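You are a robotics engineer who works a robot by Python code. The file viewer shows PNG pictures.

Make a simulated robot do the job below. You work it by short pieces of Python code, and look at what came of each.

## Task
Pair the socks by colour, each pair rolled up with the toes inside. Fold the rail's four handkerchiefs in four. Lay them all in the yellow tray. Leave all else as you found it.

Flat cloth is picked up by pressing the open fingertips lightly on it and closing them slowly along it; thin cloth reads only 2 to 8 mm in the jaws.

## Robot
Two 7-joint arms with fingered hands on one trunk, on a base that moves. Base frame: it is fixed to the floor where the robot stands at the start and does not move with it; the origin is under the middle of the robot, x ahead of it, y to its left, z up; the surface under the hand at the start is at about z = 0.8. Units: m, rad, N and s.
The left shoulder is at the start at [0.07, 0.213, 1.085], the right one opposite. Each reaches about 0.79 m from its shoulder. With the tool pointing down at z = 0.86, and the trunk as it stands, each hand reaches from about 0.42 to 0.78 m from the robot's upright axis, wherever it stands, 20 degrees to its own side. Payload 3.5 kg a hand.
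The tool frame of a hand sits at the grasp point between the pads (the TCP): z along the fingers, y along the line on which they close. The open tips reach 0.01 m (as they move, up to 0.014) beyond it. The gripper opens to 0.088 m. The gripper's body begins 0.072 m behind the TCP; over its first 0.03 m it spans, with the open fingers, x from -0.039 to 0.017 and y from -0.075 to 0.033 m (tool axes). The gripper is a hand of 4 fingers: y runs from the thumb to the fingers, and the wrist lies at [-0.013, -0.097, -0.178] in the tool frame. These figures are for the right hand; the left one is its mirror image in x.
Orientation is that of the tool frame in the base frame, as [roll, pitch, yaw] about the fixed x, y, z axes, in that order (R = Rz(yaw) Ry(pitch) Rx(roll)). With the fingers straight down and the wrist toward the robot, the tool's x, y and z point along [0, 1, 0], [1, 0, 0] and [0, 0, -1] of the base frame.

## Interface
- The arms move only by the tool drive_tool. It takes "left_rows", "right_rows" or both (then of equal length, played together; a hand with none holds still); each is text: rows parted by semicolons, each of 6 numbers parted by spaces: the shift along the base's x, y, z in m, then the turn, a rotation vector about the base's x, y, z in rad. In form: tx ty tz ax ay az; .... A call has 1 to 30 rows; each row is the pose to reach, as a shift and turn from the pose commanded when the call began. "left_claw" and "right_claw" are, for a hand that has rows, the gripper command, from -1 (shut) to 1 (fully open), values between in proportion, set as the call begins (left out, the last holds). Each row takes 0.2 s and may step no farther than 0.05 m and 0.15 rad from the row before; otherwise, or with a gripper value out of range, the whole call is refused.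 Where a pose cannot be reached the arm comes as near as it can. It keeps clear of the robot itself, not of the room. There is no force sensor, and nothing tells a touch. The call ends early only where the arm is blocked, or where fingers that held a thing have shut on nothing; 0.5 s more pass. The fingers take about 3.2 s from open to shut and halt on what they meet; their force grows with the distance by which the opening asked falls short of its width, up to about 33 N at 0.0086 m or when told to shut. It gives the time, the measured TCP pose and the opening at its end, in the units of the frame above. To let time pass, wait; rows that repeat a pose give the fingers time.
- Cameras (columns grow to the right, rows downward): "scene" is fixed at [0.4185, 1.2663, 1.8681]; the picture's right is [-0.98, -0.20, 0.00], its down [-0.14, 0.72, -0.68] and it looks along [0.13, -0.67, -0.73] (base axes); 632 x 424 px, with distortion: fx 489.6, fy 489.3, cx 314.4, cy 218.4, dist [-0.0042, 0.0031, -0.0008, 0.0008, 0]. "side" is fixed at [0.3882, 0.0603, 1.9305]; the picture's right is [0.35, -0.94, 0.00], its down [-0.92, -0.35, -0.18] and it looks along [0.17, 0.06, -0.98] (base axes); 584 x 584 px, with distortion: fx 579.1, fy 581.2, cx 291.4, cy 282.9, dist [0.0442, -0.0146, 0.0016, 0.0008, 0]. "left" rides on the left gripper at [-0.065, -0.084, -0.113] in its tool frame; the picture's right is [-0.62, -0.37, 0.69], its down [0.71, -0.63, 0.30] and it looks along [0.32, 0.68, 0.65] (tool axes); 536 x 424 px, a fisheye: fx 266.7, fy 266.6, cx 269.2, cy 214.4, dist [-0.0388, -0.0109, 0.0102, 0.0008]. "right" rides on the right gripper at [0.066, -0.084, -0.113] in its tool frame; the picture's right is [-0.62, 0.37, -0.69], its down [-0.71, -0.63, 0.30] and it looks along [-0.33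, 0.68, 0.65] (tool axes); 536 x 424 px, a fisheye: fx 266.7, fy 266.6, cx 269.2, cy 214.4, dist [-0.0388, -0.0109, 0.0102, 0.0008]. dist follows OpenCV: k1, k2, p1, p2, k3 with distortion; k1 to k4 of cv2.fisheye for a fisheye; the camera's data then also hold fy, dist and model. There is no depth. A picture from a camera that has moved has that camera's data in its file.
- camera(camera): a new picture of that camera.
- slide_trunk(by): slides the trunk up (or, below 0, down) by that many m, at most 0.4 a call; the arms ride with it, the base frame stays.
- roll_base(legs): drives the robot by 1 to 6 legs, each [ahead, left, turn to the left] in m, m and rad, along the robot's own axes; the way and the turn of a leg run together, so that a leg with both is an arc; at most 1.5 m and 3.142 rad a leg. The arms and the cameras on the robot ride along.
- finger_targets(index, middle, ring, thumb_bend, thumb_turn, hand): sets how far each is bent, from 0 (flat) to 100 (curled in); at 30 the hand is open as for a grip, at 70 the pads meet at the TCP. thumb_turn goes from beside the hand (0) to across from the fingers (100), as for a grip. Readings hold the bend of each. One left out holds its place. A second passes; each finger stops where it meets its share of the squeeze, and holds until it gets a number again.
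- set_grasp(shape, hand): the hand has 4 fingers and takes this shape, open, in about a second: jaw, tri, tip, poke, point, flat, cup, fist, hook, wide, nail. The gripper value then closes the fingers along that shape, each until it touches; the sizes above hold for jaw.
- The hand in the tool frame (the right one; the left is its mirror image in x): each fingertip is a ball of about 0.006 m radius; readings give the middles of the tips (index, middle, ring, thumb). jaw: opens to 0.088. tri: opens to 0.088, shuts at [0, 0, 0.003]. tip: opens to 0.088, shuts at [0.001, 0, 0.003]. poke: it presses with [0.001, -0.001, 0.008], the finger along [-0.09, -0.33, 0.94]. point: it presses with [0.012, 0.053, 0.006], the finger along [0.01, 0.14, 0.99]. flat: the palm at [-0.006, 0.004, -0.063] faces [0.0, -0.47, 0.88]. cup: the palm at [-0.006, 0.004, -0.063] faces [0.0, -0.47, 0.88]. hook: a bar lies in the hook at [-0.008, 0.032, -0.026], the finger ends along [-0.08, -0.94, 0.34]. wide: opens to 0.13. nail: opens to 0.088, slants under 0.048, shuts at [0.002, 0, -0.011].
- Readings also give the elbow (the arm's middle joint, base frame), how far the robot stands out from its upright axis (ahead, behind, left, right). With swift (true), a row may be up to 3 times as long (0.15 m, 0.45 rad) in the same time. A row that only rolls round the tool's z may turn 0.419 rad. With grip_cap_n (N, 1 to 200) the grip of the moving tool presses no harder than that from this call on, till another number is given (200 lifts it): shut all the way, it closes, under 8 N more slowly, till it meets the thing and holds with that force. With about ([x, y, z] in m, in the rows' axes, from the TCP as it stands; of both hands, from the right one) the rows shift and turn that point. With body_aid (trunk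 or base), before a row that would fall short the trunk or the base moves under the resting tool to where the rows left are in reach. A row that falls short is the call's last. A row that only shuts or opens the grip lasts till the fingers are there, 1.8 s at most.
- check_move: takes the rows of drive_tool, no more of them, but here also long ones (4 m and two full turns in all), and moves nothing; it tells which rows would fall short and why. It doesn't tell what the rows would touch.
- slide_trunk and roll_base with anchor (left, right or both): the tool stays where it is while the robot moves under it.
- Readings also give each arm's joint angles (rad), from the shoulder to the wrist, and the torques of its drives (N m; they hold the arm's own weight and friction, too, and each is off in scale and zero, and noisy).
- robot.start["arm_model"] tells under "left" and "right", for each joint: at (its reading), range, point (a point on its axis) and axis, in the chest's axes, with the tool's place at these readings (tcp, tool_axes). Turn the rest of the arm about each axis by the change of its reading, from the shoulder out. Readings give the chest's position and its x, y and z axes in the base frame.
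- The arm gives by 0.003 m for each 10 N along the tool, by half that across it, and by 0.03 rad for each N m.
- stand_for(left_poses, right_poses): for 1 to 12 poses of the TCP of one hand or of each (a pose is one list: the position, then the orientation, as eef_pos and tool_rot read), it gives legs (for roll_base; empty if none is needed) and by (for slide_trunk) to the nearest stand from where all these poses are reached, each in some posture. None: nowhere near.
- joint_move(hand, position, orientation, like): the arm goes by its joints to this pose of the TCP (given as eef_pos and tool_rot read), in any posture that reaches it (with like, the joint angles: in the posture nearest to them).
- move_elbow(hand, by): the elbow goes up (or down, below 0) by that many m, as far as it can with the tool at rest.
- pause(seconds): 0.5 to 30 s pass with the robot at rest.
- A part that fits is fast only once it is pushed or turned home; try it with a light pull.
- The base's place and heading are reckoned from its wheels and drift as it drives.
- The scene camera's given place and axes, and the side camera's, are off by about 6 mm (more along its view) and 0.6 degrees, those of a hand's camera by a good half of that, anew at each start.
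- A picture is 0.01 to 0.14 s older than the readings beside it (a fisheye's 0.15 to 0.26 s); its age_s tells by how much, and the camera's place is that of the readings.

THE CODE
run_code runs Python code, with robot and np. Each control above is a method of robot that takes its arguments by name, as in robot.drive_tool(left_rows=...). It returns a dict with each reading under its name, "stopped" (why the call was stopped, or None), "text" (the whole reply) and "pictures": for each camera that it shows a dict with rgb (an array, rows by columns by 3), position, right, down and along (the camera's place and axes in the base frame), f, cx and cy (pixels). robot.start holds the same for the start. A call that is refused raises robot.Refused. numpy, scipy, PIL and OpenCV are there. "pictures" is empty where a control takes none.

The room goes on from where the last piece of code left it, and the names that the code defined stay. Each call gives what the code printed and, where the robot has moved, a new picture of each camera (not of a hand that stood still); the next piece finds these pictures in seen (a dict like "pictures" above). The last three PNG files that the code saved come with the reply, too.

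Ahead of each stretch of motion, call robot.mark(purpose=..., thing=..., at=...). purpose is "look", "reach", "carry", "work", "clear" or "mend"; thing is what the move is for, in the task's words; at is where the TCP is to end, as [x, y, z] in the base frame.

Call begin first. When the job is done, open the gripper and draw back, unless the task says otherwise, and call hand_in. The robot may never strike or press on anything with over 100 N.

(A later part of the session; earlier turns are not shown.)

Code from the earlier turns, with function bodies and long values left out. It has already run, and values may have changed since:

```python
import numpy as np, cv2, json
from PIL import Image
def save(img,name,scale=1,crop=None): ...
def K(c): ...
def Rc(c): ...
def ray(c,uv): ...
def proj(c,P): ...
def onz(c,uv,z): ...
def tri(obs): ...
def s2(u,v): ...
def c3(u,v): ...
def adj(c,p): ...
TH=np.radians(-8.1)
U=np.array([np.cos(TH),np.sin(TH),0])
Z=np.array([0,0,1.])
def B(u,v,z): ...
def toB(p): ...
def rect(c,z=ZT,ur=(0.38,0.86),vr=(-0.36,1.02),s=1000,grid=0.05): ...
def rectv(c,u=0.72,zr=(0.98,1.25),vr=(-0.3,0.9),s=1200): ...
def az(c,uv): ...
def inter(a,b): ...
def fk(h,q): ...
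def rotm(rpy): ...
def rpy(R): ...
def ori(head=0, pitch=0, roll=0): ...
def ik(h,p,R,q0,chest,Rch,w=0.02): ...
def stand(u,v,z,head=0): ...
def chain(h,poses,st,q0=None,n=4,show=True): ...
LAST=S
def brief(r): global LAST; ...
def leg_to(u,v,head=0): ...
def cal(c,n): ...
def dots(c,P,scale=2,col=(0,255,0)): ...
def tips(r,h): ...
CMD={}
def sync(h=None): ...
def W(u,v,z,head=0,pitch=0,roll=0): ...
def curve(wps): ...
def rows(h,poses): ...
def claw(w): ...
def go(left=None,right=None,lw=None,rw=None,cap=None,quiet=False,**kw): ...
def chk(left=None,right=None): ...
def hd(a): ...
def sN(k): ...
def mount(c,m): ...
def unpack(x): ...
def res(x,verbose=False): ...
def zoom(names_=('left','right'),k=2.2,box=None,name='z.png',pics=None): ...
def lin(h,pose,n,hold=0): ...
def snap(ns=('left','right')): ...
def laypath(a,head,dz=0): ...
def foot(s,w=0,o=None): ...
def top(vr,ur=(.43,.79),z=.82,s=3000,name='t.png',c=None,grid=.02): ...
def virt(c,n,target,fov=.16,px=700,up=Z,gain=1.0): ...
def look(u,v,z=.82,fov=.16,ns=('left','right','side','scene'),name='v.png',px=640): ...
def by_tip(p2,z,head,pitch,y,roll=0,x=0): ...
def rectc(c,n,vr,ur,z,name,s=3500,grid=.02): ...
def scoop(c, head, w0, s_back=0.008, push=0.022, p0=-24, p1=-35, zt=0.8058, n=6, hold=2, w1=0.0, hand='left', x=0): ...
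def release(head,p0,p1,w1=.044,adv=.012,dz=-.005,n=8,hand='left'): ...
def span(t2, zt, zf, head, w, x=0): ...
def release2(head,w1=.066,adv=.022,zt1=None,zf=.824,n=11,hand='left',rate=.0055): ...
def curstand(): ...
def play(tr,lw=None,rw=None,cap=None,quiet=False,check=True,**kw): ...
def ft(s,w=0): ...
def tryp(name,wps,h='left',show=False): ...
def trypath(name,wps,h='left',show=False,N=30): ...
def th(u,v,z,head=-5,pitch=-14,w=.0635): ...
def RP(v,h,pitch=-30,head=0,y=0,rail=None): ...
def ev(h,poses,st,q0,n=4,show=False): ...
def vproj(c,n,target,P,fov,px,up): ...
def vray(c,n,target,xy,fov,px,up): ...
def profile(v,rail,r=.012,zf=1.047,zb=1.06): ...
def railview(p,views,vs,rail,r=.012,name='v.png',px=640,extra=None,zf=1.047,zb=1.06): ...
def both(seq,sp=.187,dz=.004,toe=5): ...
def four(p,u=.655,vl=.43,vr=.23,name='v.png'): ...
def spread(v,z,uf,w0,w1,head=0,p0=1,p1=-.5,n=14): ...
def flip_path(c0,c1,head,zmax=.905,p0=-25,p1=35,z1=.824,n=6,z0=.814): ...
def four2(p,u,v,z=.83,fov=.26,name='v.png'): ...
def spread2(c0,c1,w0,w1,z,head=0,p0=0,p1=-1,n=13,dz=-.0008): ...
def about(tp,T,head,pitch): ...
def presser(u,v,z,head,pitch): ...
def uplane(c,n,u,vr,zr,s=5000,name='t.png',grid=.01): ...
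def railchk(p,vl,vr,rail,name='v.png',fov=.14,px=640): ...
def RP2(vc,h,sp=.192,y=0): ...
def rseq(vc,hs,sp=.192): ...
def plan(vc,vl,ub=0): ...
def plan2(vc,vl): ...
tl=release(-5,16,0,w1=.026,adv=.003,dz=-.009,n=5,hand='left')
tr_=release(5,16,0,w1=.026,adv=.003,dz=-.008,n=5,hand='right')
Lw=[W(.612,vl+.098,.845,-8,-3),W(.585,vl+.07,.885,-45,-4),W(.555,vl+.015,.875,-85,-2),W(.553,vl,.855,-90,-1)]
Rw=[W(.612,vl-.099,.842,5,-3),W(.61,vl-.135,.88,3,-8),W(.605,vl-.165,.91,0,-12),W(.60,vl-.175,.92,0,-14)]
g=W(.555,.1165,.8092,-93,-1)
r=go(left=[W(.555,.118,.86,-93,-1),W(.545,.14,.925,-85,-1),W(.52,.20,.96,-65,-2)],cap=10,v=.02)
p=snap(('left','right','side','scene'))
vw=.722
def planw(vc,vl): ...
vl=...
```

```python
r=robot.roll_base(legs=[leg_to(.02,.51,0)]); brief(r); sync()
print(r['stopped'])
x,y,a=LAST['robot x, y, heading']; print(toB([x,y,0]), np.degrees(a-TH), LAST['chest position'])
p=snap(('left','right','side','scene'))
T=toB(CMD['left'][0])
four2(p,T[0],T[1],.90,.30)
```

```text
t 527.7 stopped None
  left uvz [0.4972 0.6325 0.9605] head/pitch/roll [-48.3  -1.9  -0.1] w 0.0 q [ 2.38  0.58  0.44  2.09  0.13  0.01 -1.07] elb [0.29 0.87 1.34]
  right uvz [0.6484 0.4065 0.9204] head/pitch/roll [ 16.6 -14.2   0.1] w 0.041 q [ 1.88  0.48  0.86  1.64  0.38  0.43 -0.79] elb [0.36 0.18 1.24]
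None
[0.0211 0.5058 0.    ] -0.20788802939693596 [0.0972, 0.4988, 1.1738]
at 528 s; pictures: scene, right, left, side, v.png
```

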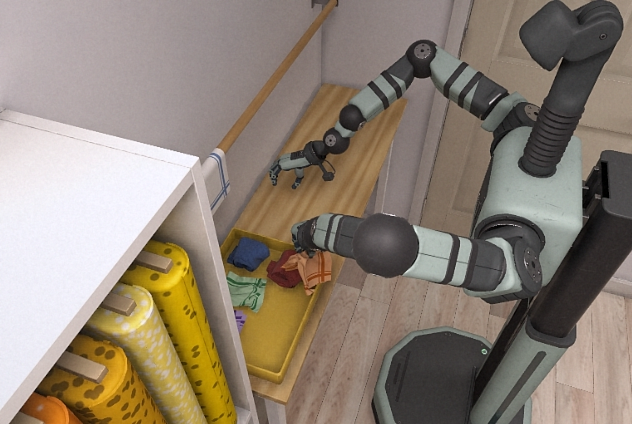

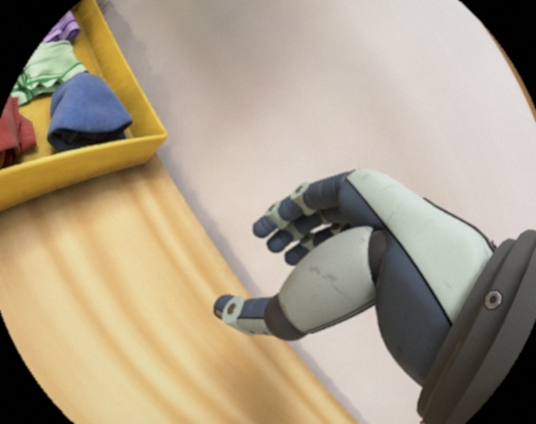

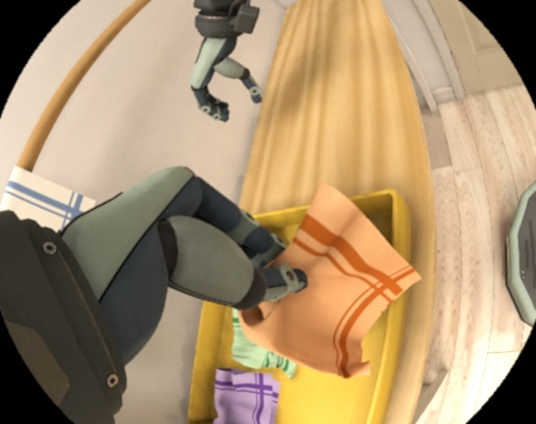

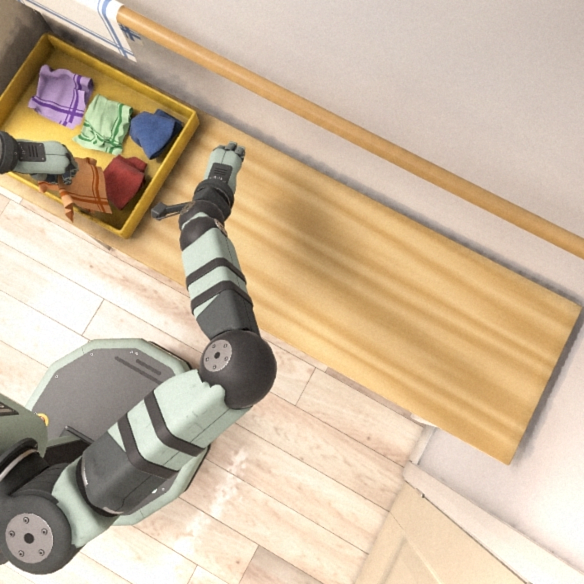

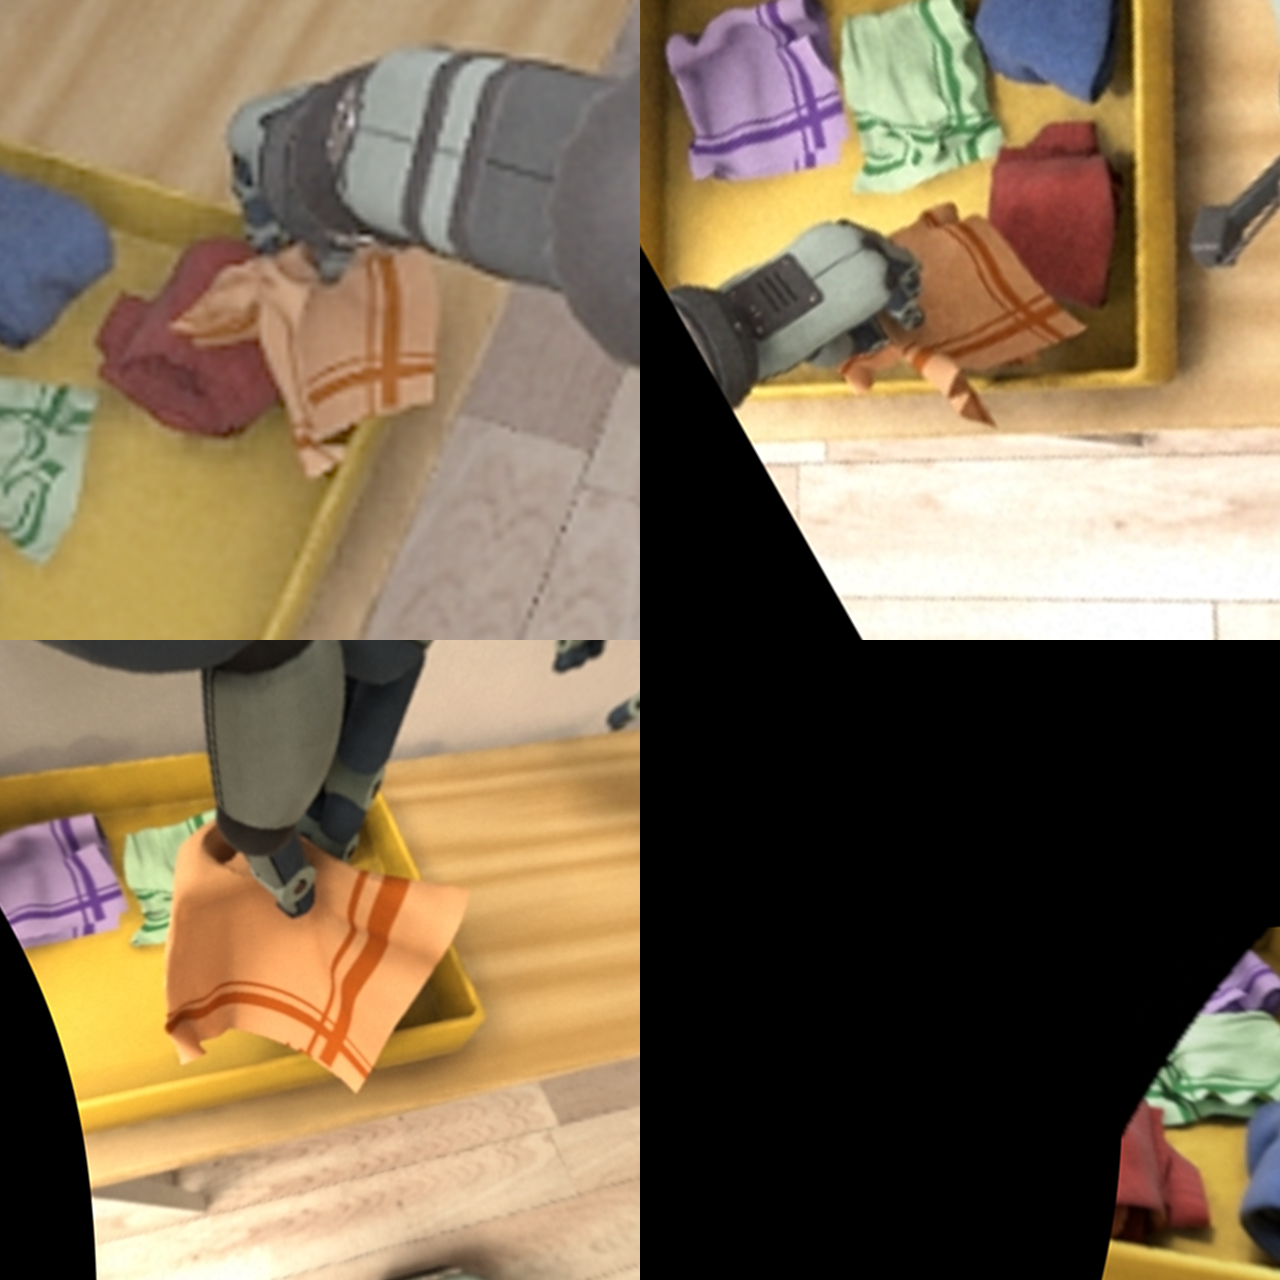

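```python
a=rect(cal(p['left'],'left'),z=.848,ur=(.43,.79),vr=(.50,.93),s=1900,grid=.02)
b=rect(cal(p['side'],'side'),z=.848,ur=(.43,.79),vr=(.50,.93),s=1900,grid=.02)
Image.fromarray(np.hstack([a,b])).save('t.png')
vt=.822
carry=[W(.43,.73,.955,-22,4),W(.385,.805,.925,-3,14),W(.385,vt,.885,0,20),W(.45,vt,.877,0,19),W(.515,vt,.866,0,18)]
trypath('c',carry+[W(.575,vt,.83,0,16)],'left',show=True)
```

```text
c : every row is in reach
left [0.43  0.73  0.955] err 0.0000 [ 2.65  0.75  0.2   2.39  0.38  0.23 -0.76] elbow [0.22 0.92 1.35] wrist [0.36 0.77 1.14]
left [0.385 0.805 0.925] err 0.0000 [ 2.74  0.8  -0.    2.4   0.51  0.2  -0.57] elbow [0.2  0.93 1.35] wrist [0.33 0.82 1.12]
left [0.385 0.822 0.885] err 0.0000 [ 2.55  0.8   0.02  2.27  0.5   0.16 -0.57] elbow [0.23 0.93 1.33] wrist [0.35 0.83 1.09]
left [0.45  0.822 0.877] err 0.0000 [ 2.37  0.71  0.16  2.04  0.46  0.06 -0.56] elbow [0.27 0.91 1.32] wrist [0.42 0.83 1.08]
left [0.515 0.822 0.866] err 0.0000 [ 2.2   0.62  0.25  1.77  0.41 -0.06 -0.56] elbow [0.31 0.89 1.29] wrist [0.48 0.83 1.07]
left [0.575 0.822 0.83 ] err 0.0000 [ 1.97  0.53  0.32  1.46  0.34 -0.14 -0.57] elbow [0.34 0.86 1.25] wrist [0.53 0.83 1.03]
at 528 s; pictures: scene, side, t.png
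```

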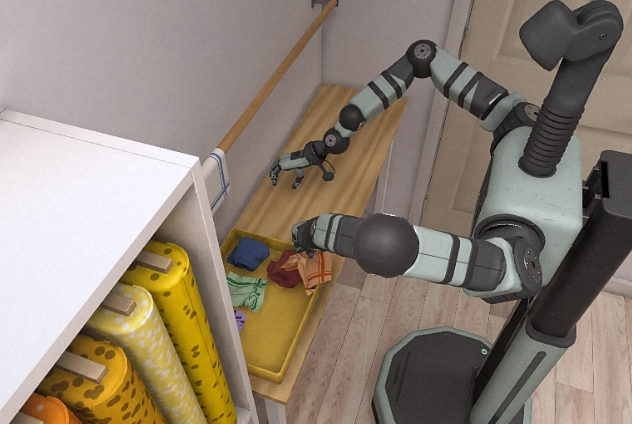

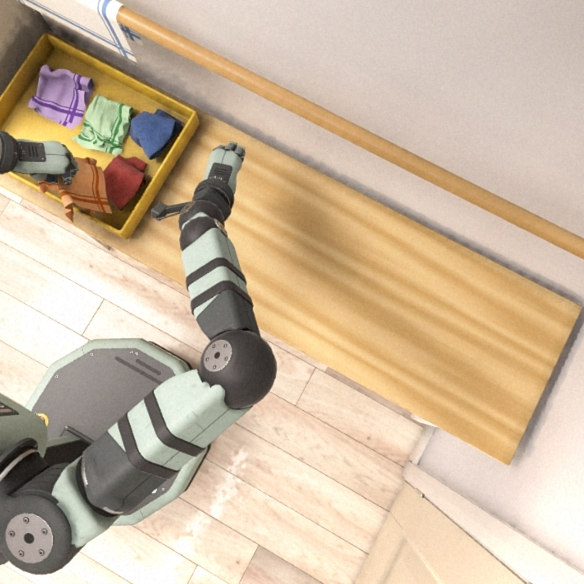

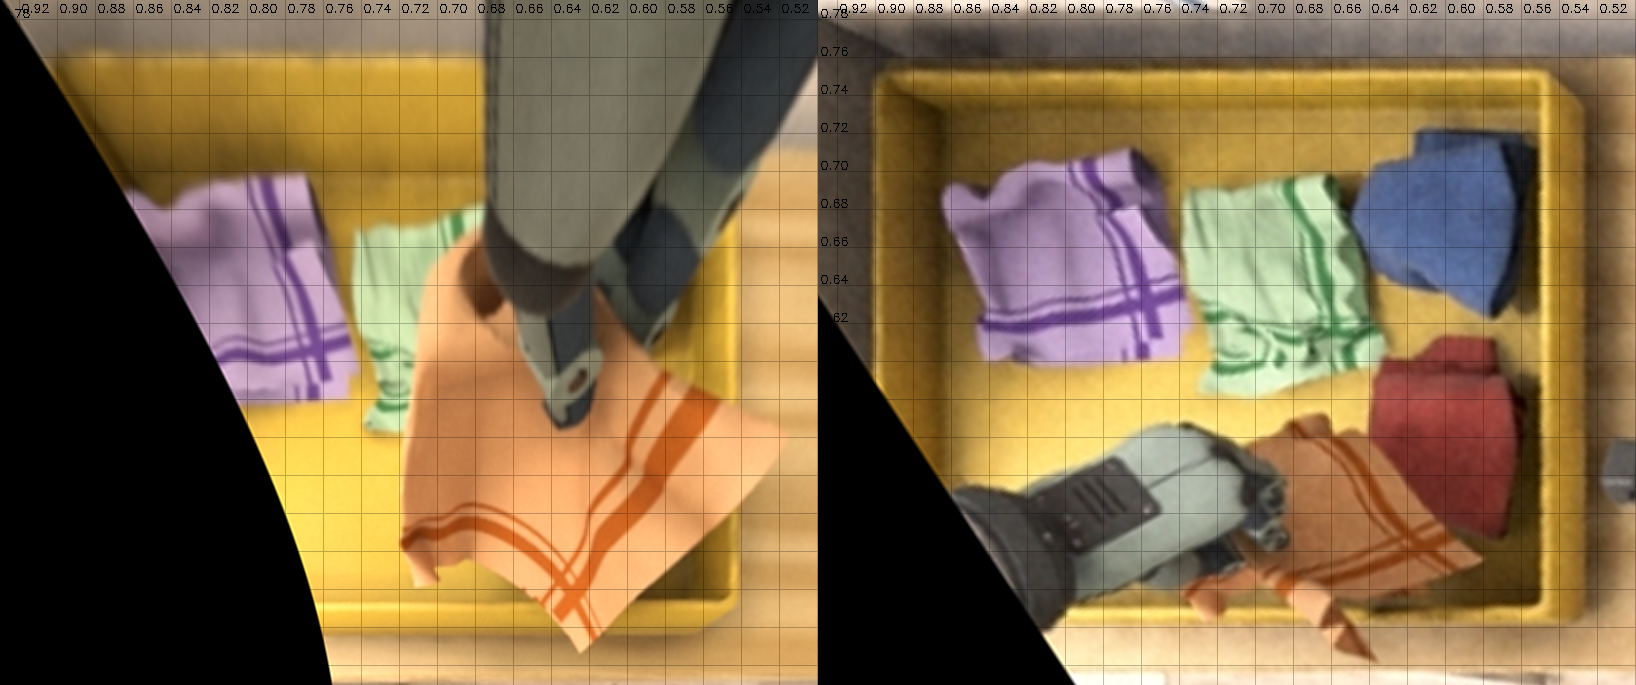

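```python
r=go(left=carry,cap=10,v=.028)
p=snap(('left','right','side','scene'))
four2(p,.48,vt,.86,.26)
```

```text
t 532.8 stopped None
  left uvz [0.5141 0.8221 0.8656] head/pitch/roll [-0.1 18.2  0.2] w 0.0 q [ 2.22  0.61  0.22  1.78  0.4  -0.06 -0.55] elb [0.31 0.88 1.3 ]
  right uvz [0.6484 0.4065 0.9202] head/pitch/roll [ 16.6 -14.2   0.1] w 0.041 q [ 1.88  0.48  0.86  1.64  0.38  0.43 -0.79] elb [0.36 0.18 1.24]
  lag left [-0.9  0.1 -0.4] mm [ 0.2  0.2 -0.1] tips [ -0.6   2.3  -2.    3.5  -2.3   1.9 -13.    3.2] bend [71.0, 72.0, 72.0, 67.0, 100.0]
at 533 s; pictures: scene, left, side, v.png
```

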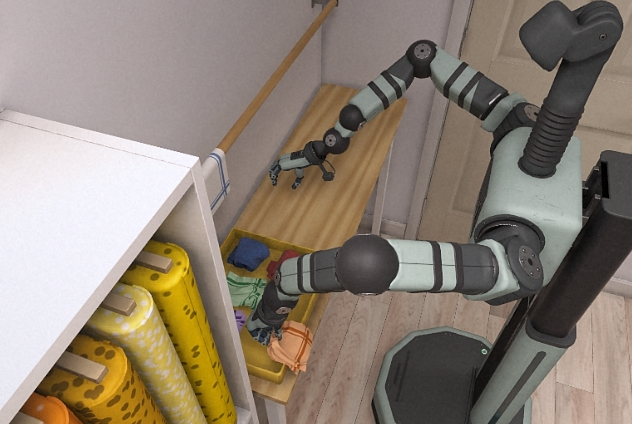

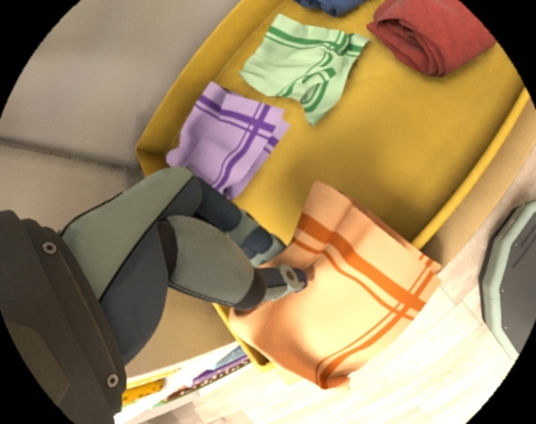

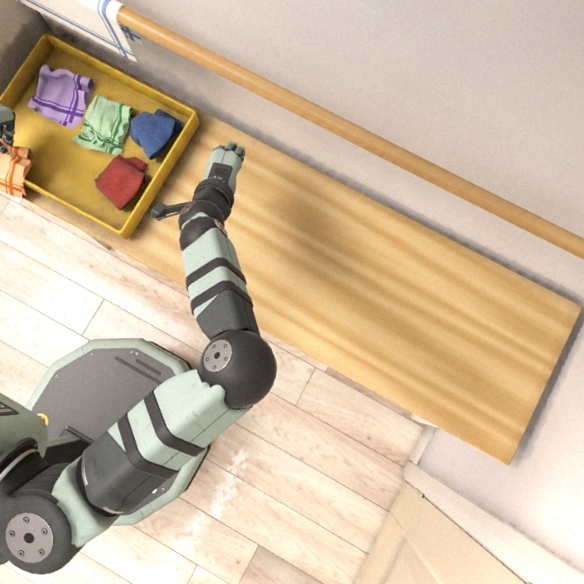

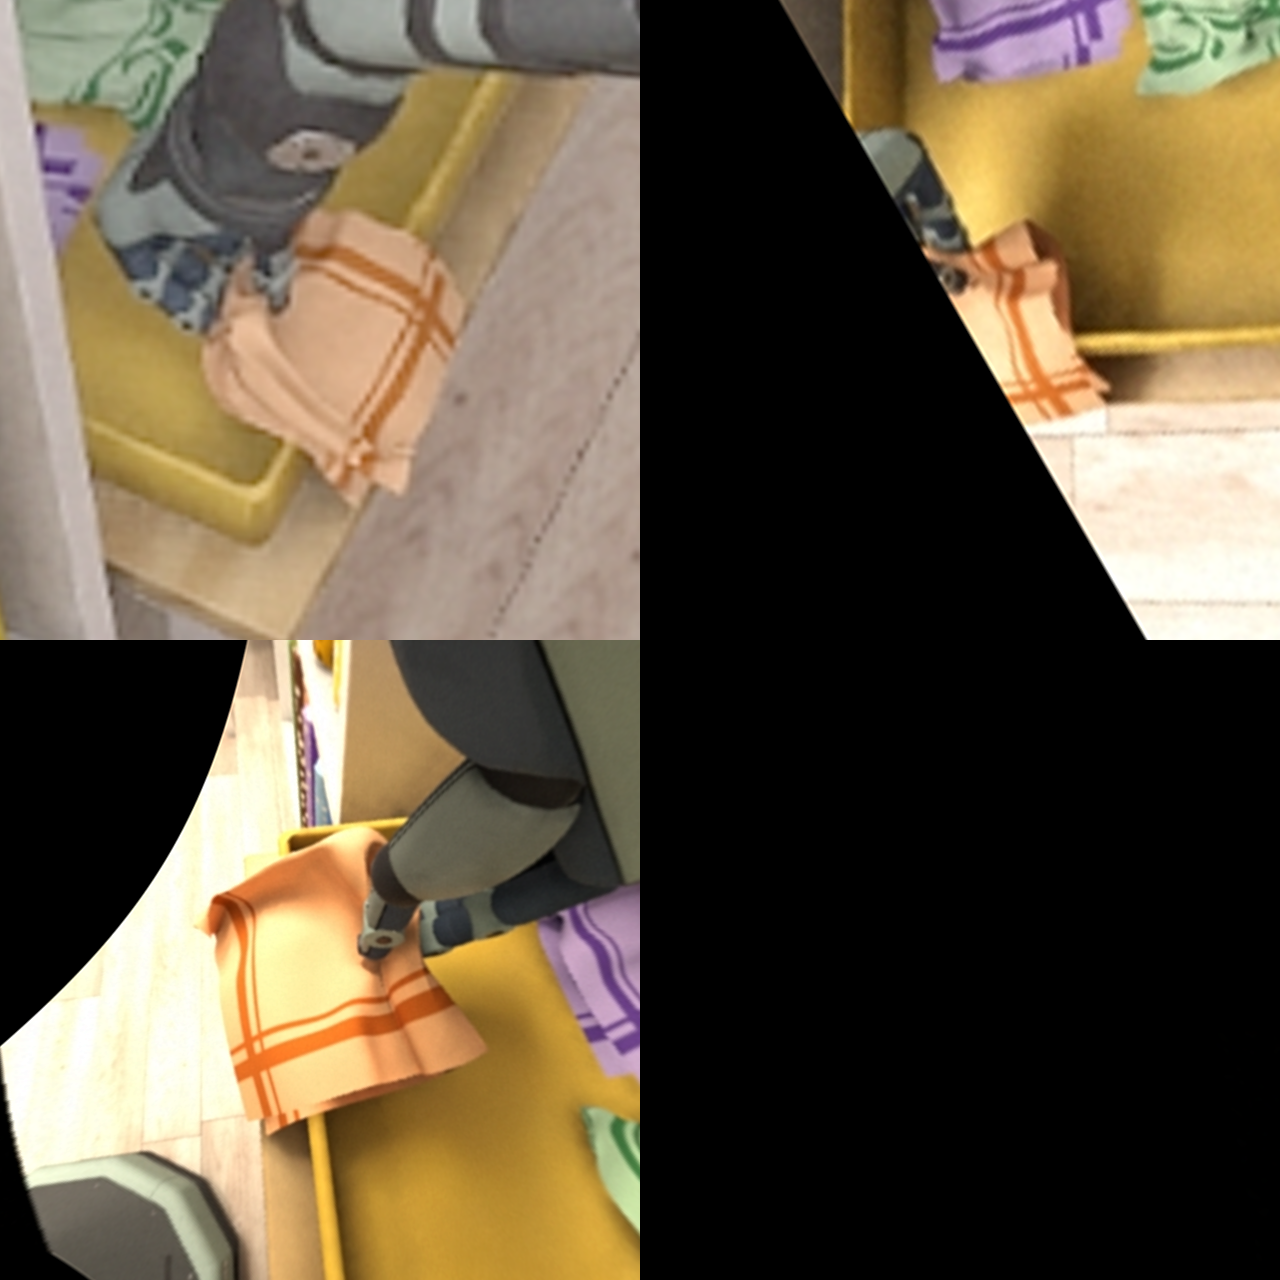

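```python
lay=[W(.555,vt,.85,0,16),W(.578,vt,.833,0,13),W(.584,vt,.824,0,10)]
r=go(left=lay,cap=10,v=.016)
p=snap(('left','right','side','scene'))
four2(p,.55,vt,.82,.26)
print(np.round(toB(tips(r,'left')),4))
```

```text
t 534.9 stopped None
  left uvz [0.5837 0.822  0.8241] head/pitch/roll [-0.1  9.9  0. ] w 0.0 q [ 1.98  0.55  0.29  1.52  0.25  0.01 -0.56] elb [0.34 0.87 1.25]
  right uvz [0.6483 0.4066 0.9204] head/pitch/roll [ 16.6 -14.2   0.1] w 0.041 q [ 1.88  0.48  0.86  1.64  0.38  0.43 -0.79] elb [0.36 0.18 1.24]
  lag left [-0.3  0.   0.1] mm [-0.  -0.1 -0.1] tips [ -0.6   2.3  -2.    3.5  -2.3   1.9 -13.    3.2] bend [71.0, 72.0, 72.0, 67.0, 100.0]
[[0.5827 0.8205 0.8219]
 [0.5811 0.8315 0.821 ]
 [0.5811 0.8459 0.8226]
 [0.5703 0.8227 0.8232]]
at 535 s; pictures: scene, left, side, v.png
```

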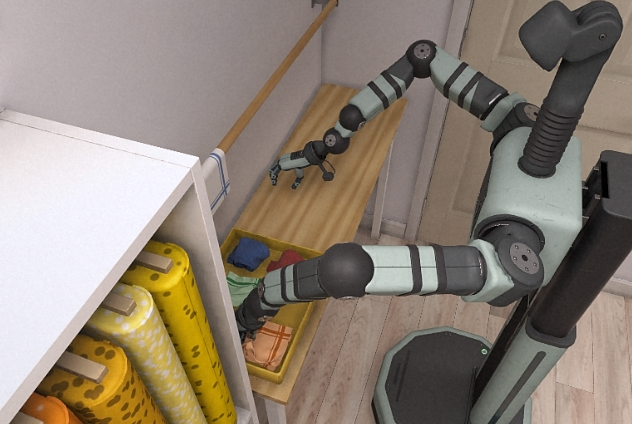

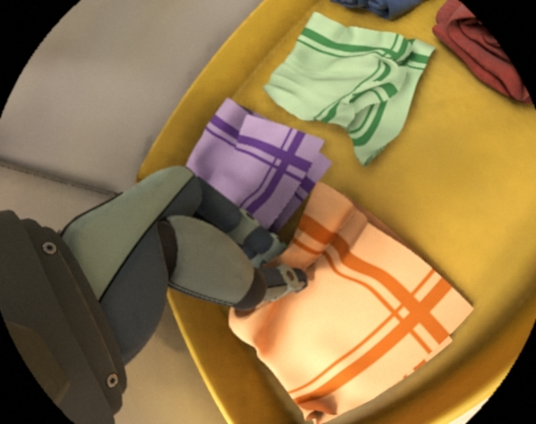

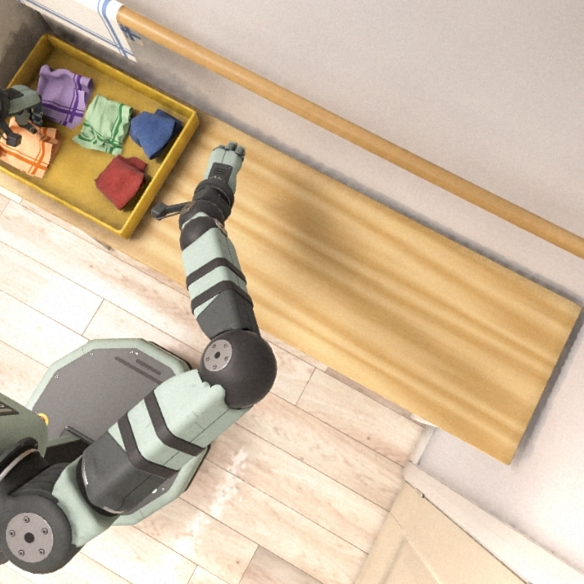

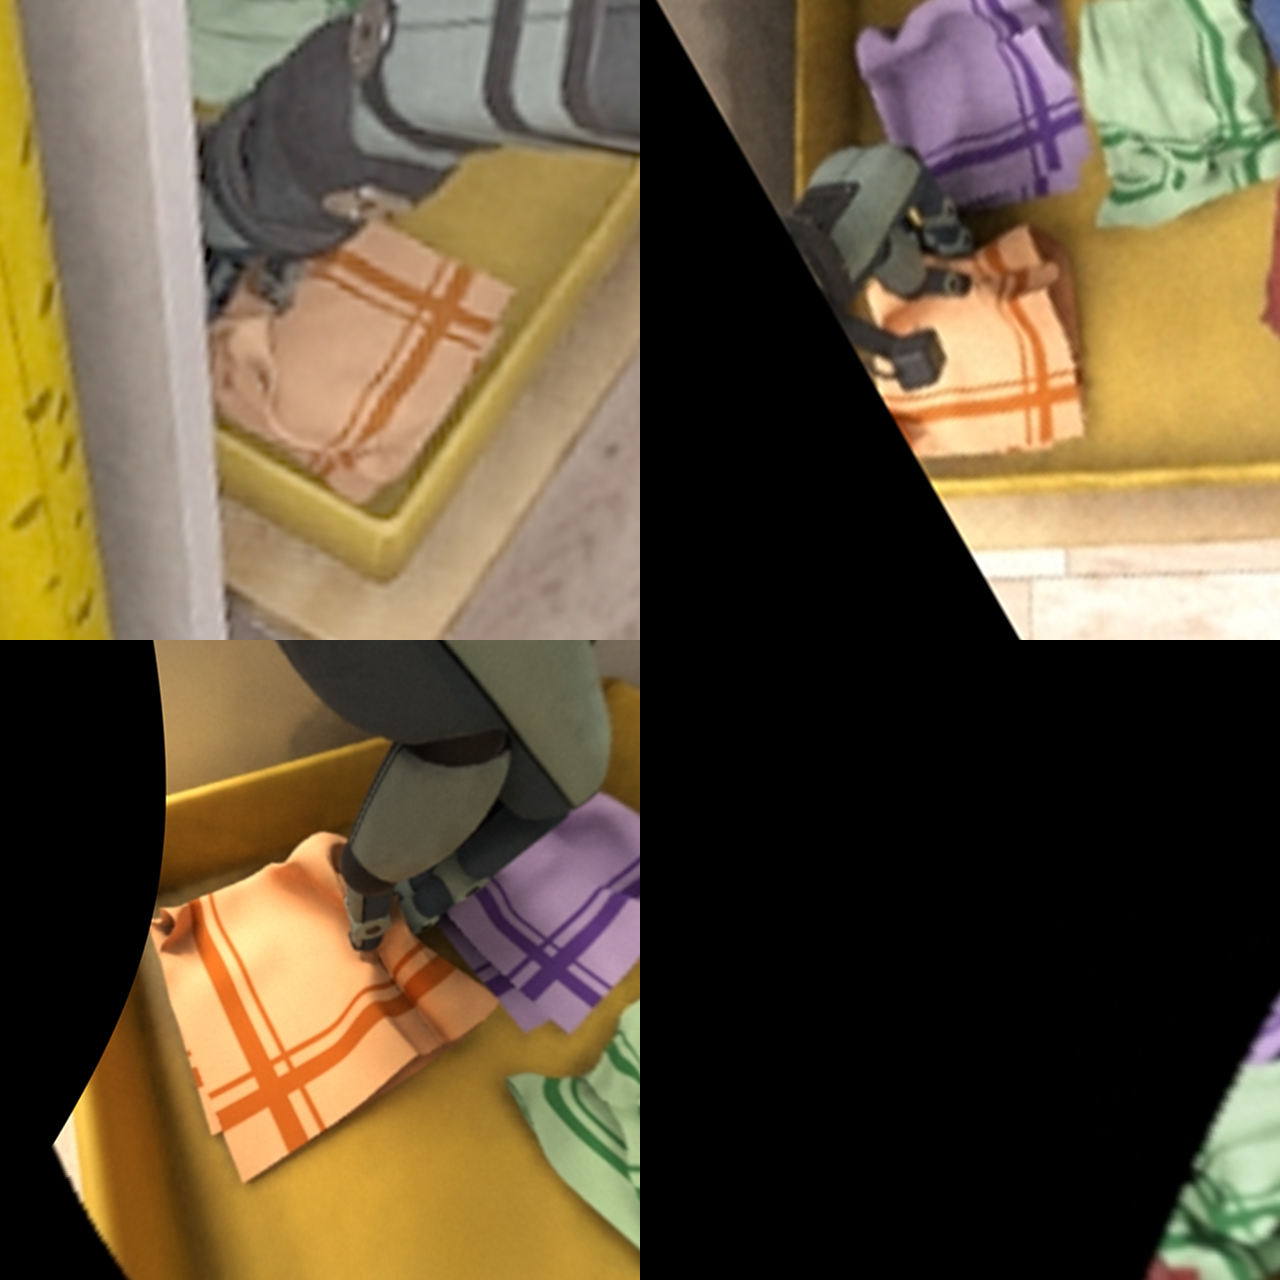

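```python
R_=CMD['left'][1]; t=toB(CMD['left'][0]+R_@np.array([0,-.0075,.003]))
tr=release(0,10,-14,w1=.03,adv=.002,dz=.8135-t[2],n=6)
robot.mark(purpose='work',thing='orange handkerchief',at=tr[-1][0].tolist())
r=play({'left':tr},lw=.03,cap=10)
print(np.round(toB(tips(r,'left')),4))
p0=snap(('left','side'))
robot.mark(purpose='clear',thing='orange handkerchief',at=W(.62,.76,.885)[0].tolist())
r=go(left=[W(.602,vt,.855,0,-14),W(.62,.77,.885,0,-14)],cap=10,v=.025)
p=snap(('left','right','side','scene'))
top((.52,.93),(.44,.78),z=.812,s=2800,name='t.png',c=p['side']);
ims=[virt(p['scene'],'scene',B(.60,.76,.81),.30,640,up=Z,gain=1.5),virt(p0['left'],'left',B(.68,.77,.815),.24,640,up=Z,gain=1.),virt(p['left'],'left',B(.68,.77,.815),.24,640,up=Z,gain=1.),virt(p['right'],'right',B(.66,.72,.815),.24,640,up=Z,gain=1.)]
Image.fromarray(np.vstack([np.hstack(ims[:2]),np.hstack(ims[2:])])).save('v.png')
```

```text
t 537.2 stopped None
  left uvz [0.5981 0.8222 0.8232] head/pitch/roll [  0.2 -14.1   0. ] w 0.027 q [ 1.91  0.7   0.26  1.7  -0.12  0.55 -0.8 ] elb [0.32 0.91 1.22]
  right uvz [0.6479 0.4062 0.9206] head/pitch/roll [ 16.6 -14.2   0.1] w 0.041 q [ 1.88  0.48  0.86  1.64  0.38  0.43 -0.79] elb [0.36 0.18 1.24]
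  lag left [-0.1  0.2  1.6] mm [ 0.  -0.1  0.2] tips [ 20.6   4.3  21.4   3.4  21.2   0.3 -20.9   3. ] bend [56.0, 56.0, 57.0, 58.0, 100.0]
[[0.6192 0.8168 0.8241]
 [0.6197 0.8311 0.8251]
 [0.6187 0.8451 0.8281]
 [0.5786 0.8227 0.8152]]
t 538.9 stopped None
  left uvz [0.6198 0.7693 0.8846] head/pitch/roll [  0.1 -14.1   0.1] w 0.0298 q [ 2.06  0.59  0.36  1.78  0.14  0.54 -0.6 ] elb [0.33 0.88 1.27]
  right uvz [0.6483 0.4066 0.9203] head/pitch/roll [ 16.6 -14.2   0.1] w 0.041 q [ 1.88  0.48  0.86  1.64  0.38  0.43 -0.79] elb [0.36 0.18 1.24]
  lag left [-0.2 -0.7 -0.4] mm [ 0.1 -0.1  0.1] tips [ 20.6   4.3  21.4   3.4  21.2   0.3 -21.3   2.6] bend [56.0, 56.0, 57.0, 55.0, 100.0]
at 539 s; pictures: scene, left, side, t.png, v.png
```

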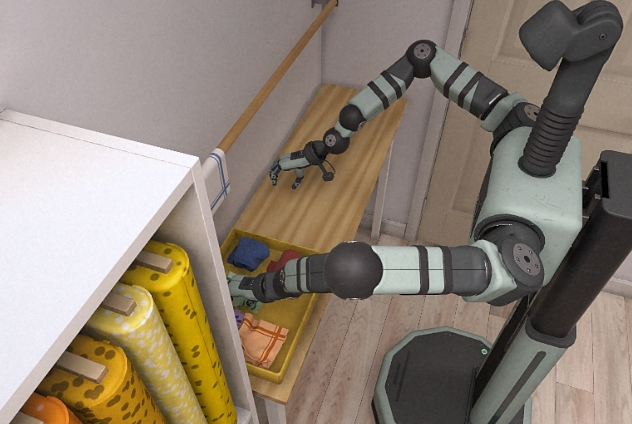

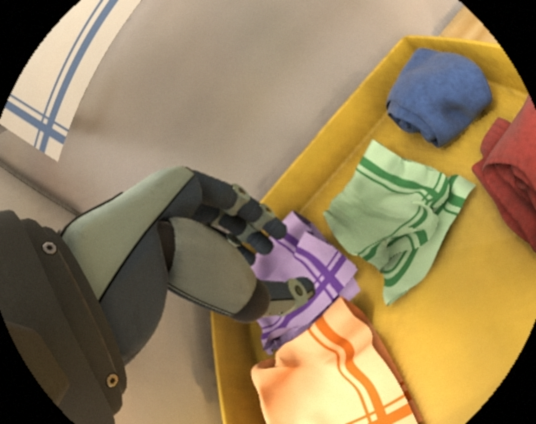

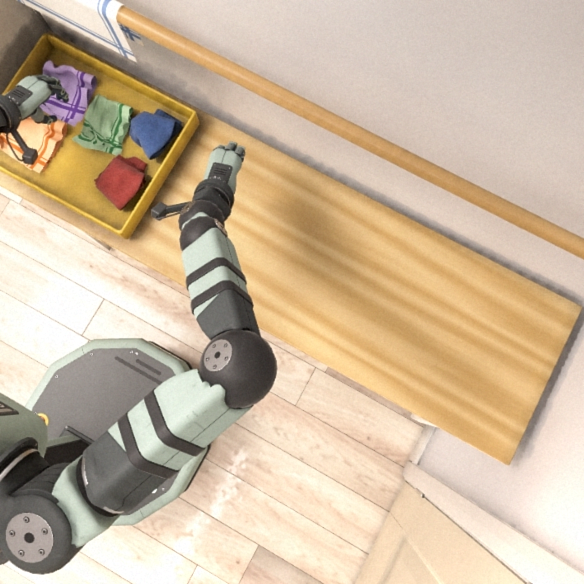

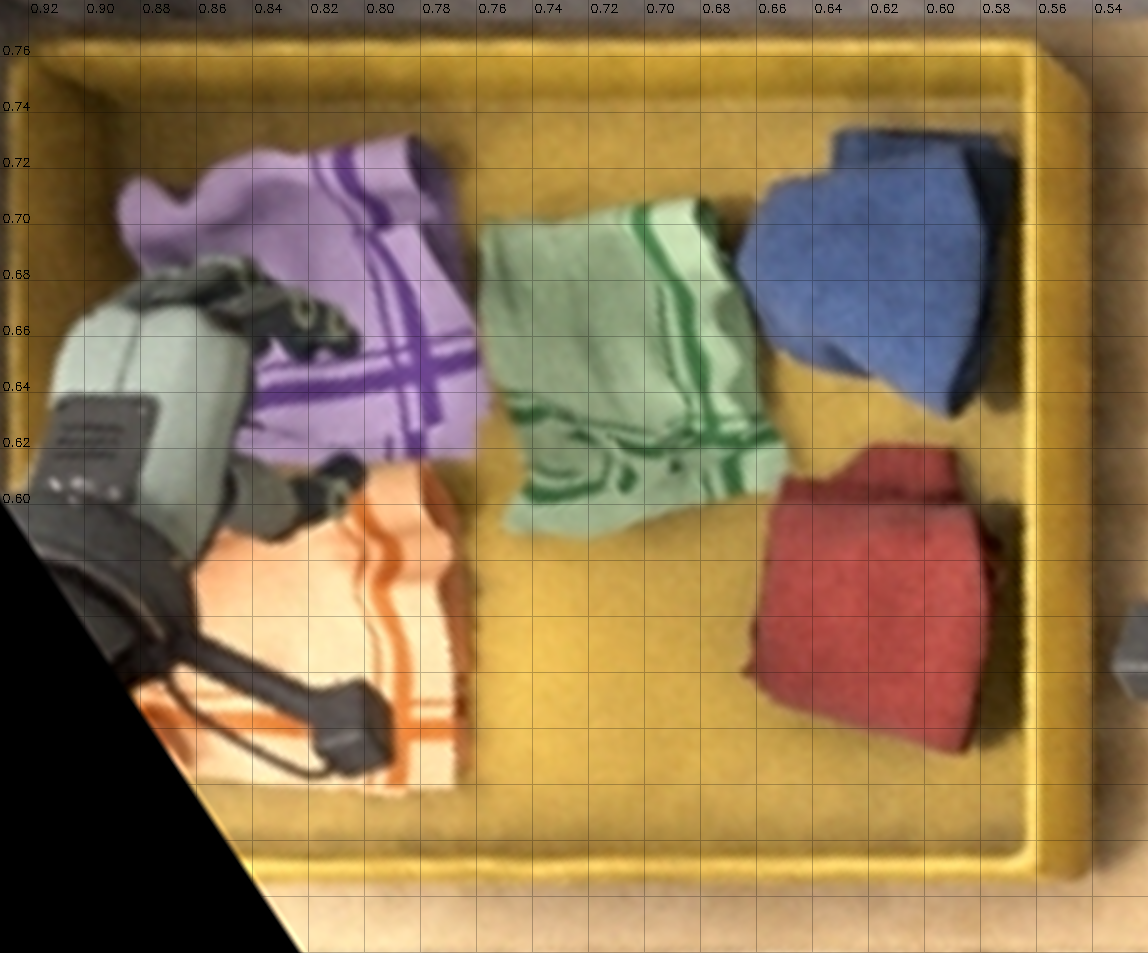

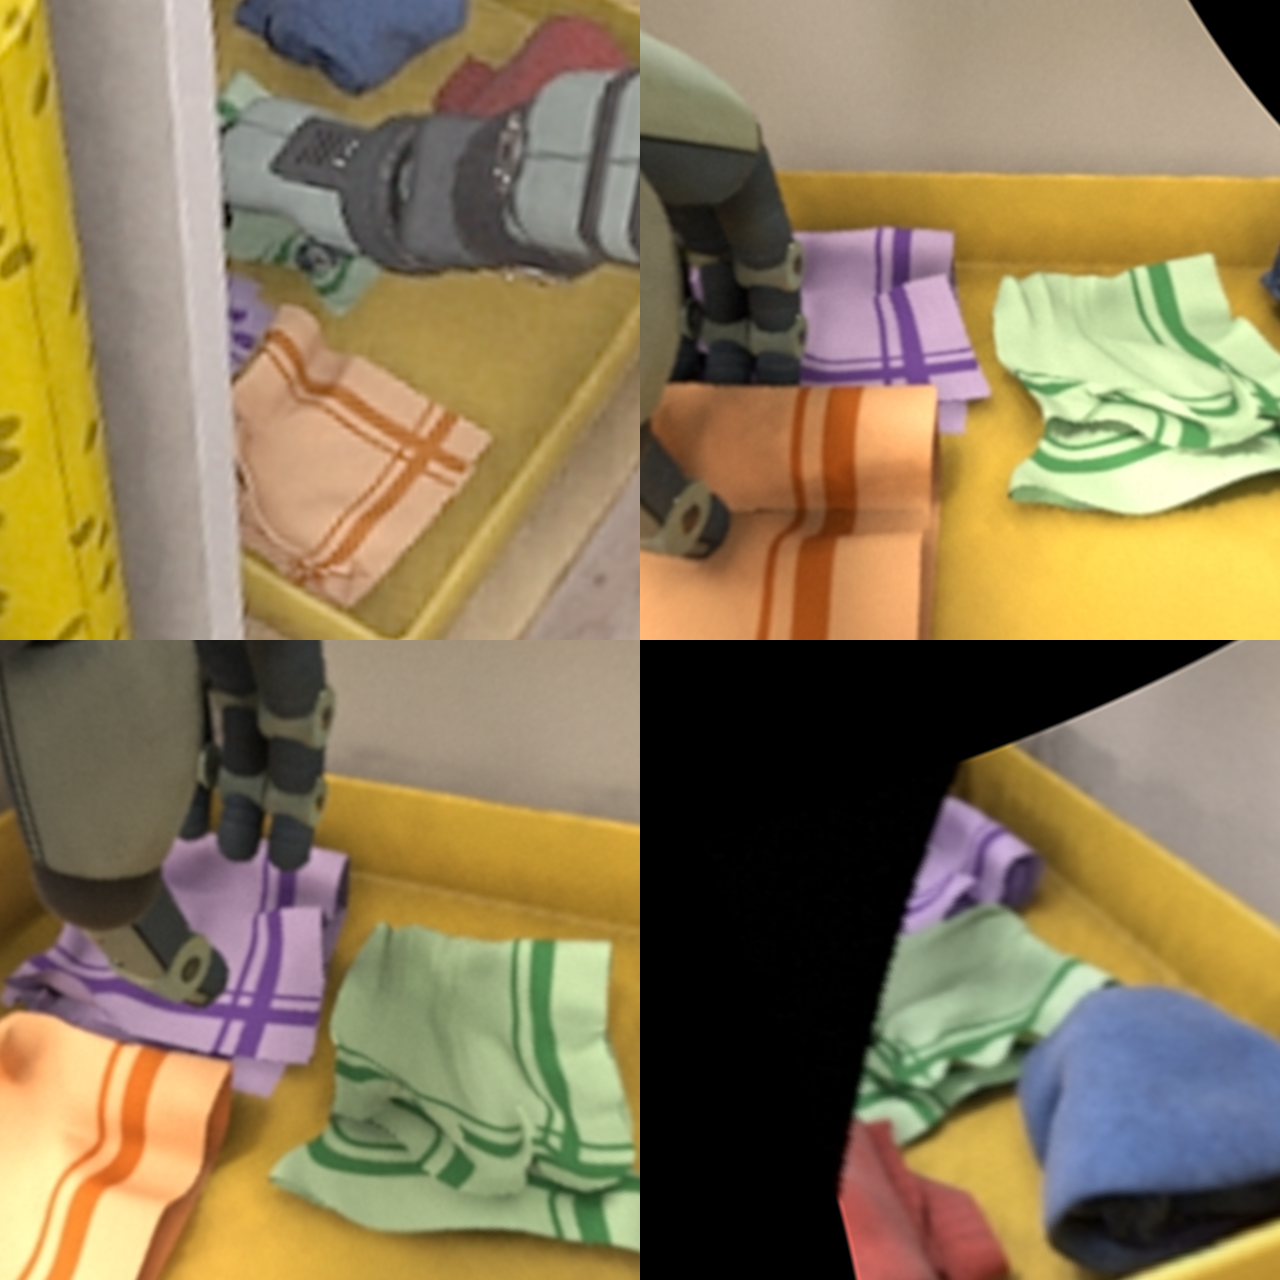

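```python
g=W(.653,.712,.8168,0,-2)
robot.mark(purpose='work',thing='green handkerchief',at=W(.676,.712,.817)[0].tolist())
r=go(left=[W(.645,.722,.86,0,-6),W(.653,.712,.835,0,-2),g],lw=.056,cap=10,v=.015)
print(np.round(toB(tips(r,'left')),4))
p0=snap(('left','side'))
lag=toB(np.array(r['left_eef_pos'])-CMD['left'][0])[2]
z=.8168+lag-.0015
r=play({'left':lin('left',W(.676,.715,z,0,-2),4)},cap=10)
p=snap(('left','right','side','scene'))
ims=[virt(p0['left'],'left',B(.66,.71,.815),.2,640,up=Z,gain=1.),virt(p['left'],'left',B(.68,.71,.815),.2,640,up=Z,gain=1.),virt(p['side'],'side',B(.66,.72,.815),.26,640,up=U,gain=1.),virt(p['right'],'right',B(.66,.72,.815),.24,640,up=Z,gain=1.)]
Image.fromarray(np.vstack([np.hstack(ims[:2]),np.hstack(ims[2:])])).save('v.png')
```

```text
t 541.4 stopped None
  left uvz [0.6528 0.7107 0.8183] head/pitch/roll [ 0.  -2.   0.1] w 0.0454 q [ 1.81  0.33  0.5   1.38  0.33  0.24 -0.43] elb [0.37 0.8  1.22]
  right uvz [0.6478 0.4056 0.9207] head/pitch/roll [ 16.6 -14.2   0.2] w 0.041 q [ 1.88  0.48  0.86  1.64  0.38  0.43 -0.79] elb [0.36 0.18 1.24]
  lag left [-0.2 -1.3  1.5] mm [ 0.1 -0.   0. ] tips [ 29.4   2.6  29.9   3.5  29.8   0.  -27.5   2.9] bend [49.0, 48.0, 49.0, 49.0, 100.0]
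[[0.6823 0.7051 0.8167]
 [0.6828 0.7198 0.8159]
 [0.6825 0.7337 0.8194]
 [0.6254 0.7108 0.8144]]
t 542.8 stopped None
  left uvz [0.6757 0.7138 0.8177] head/pitch/roll [ 0.  -1.9  0.1] w 0.0338 q [ 1.77  0.3   0.5   1.25  0.32  0.15 -0.45] elb [0.38 0.79 1.21]
  right uvz [0.6483 0.4058 0.9204] head/pitch/roll [ 16.6 -14.2   0.2] w 0.041 q [ 1.88  0.48  0.86  1.64  0.38  0.43 -0.79] elb [0.36 0.18 1.24]
  lag left [-0.3 -1.2  0.9] mm [0.1 0.1 0. ] tips [ 23.9   3.   20.6   3.8  17.1  -0.4 -22.7   1.8] bend [55.0, 57.0, 60.0, 54.0, 100.0]
at 543 s; pictures: scene, left, side, v.png
```

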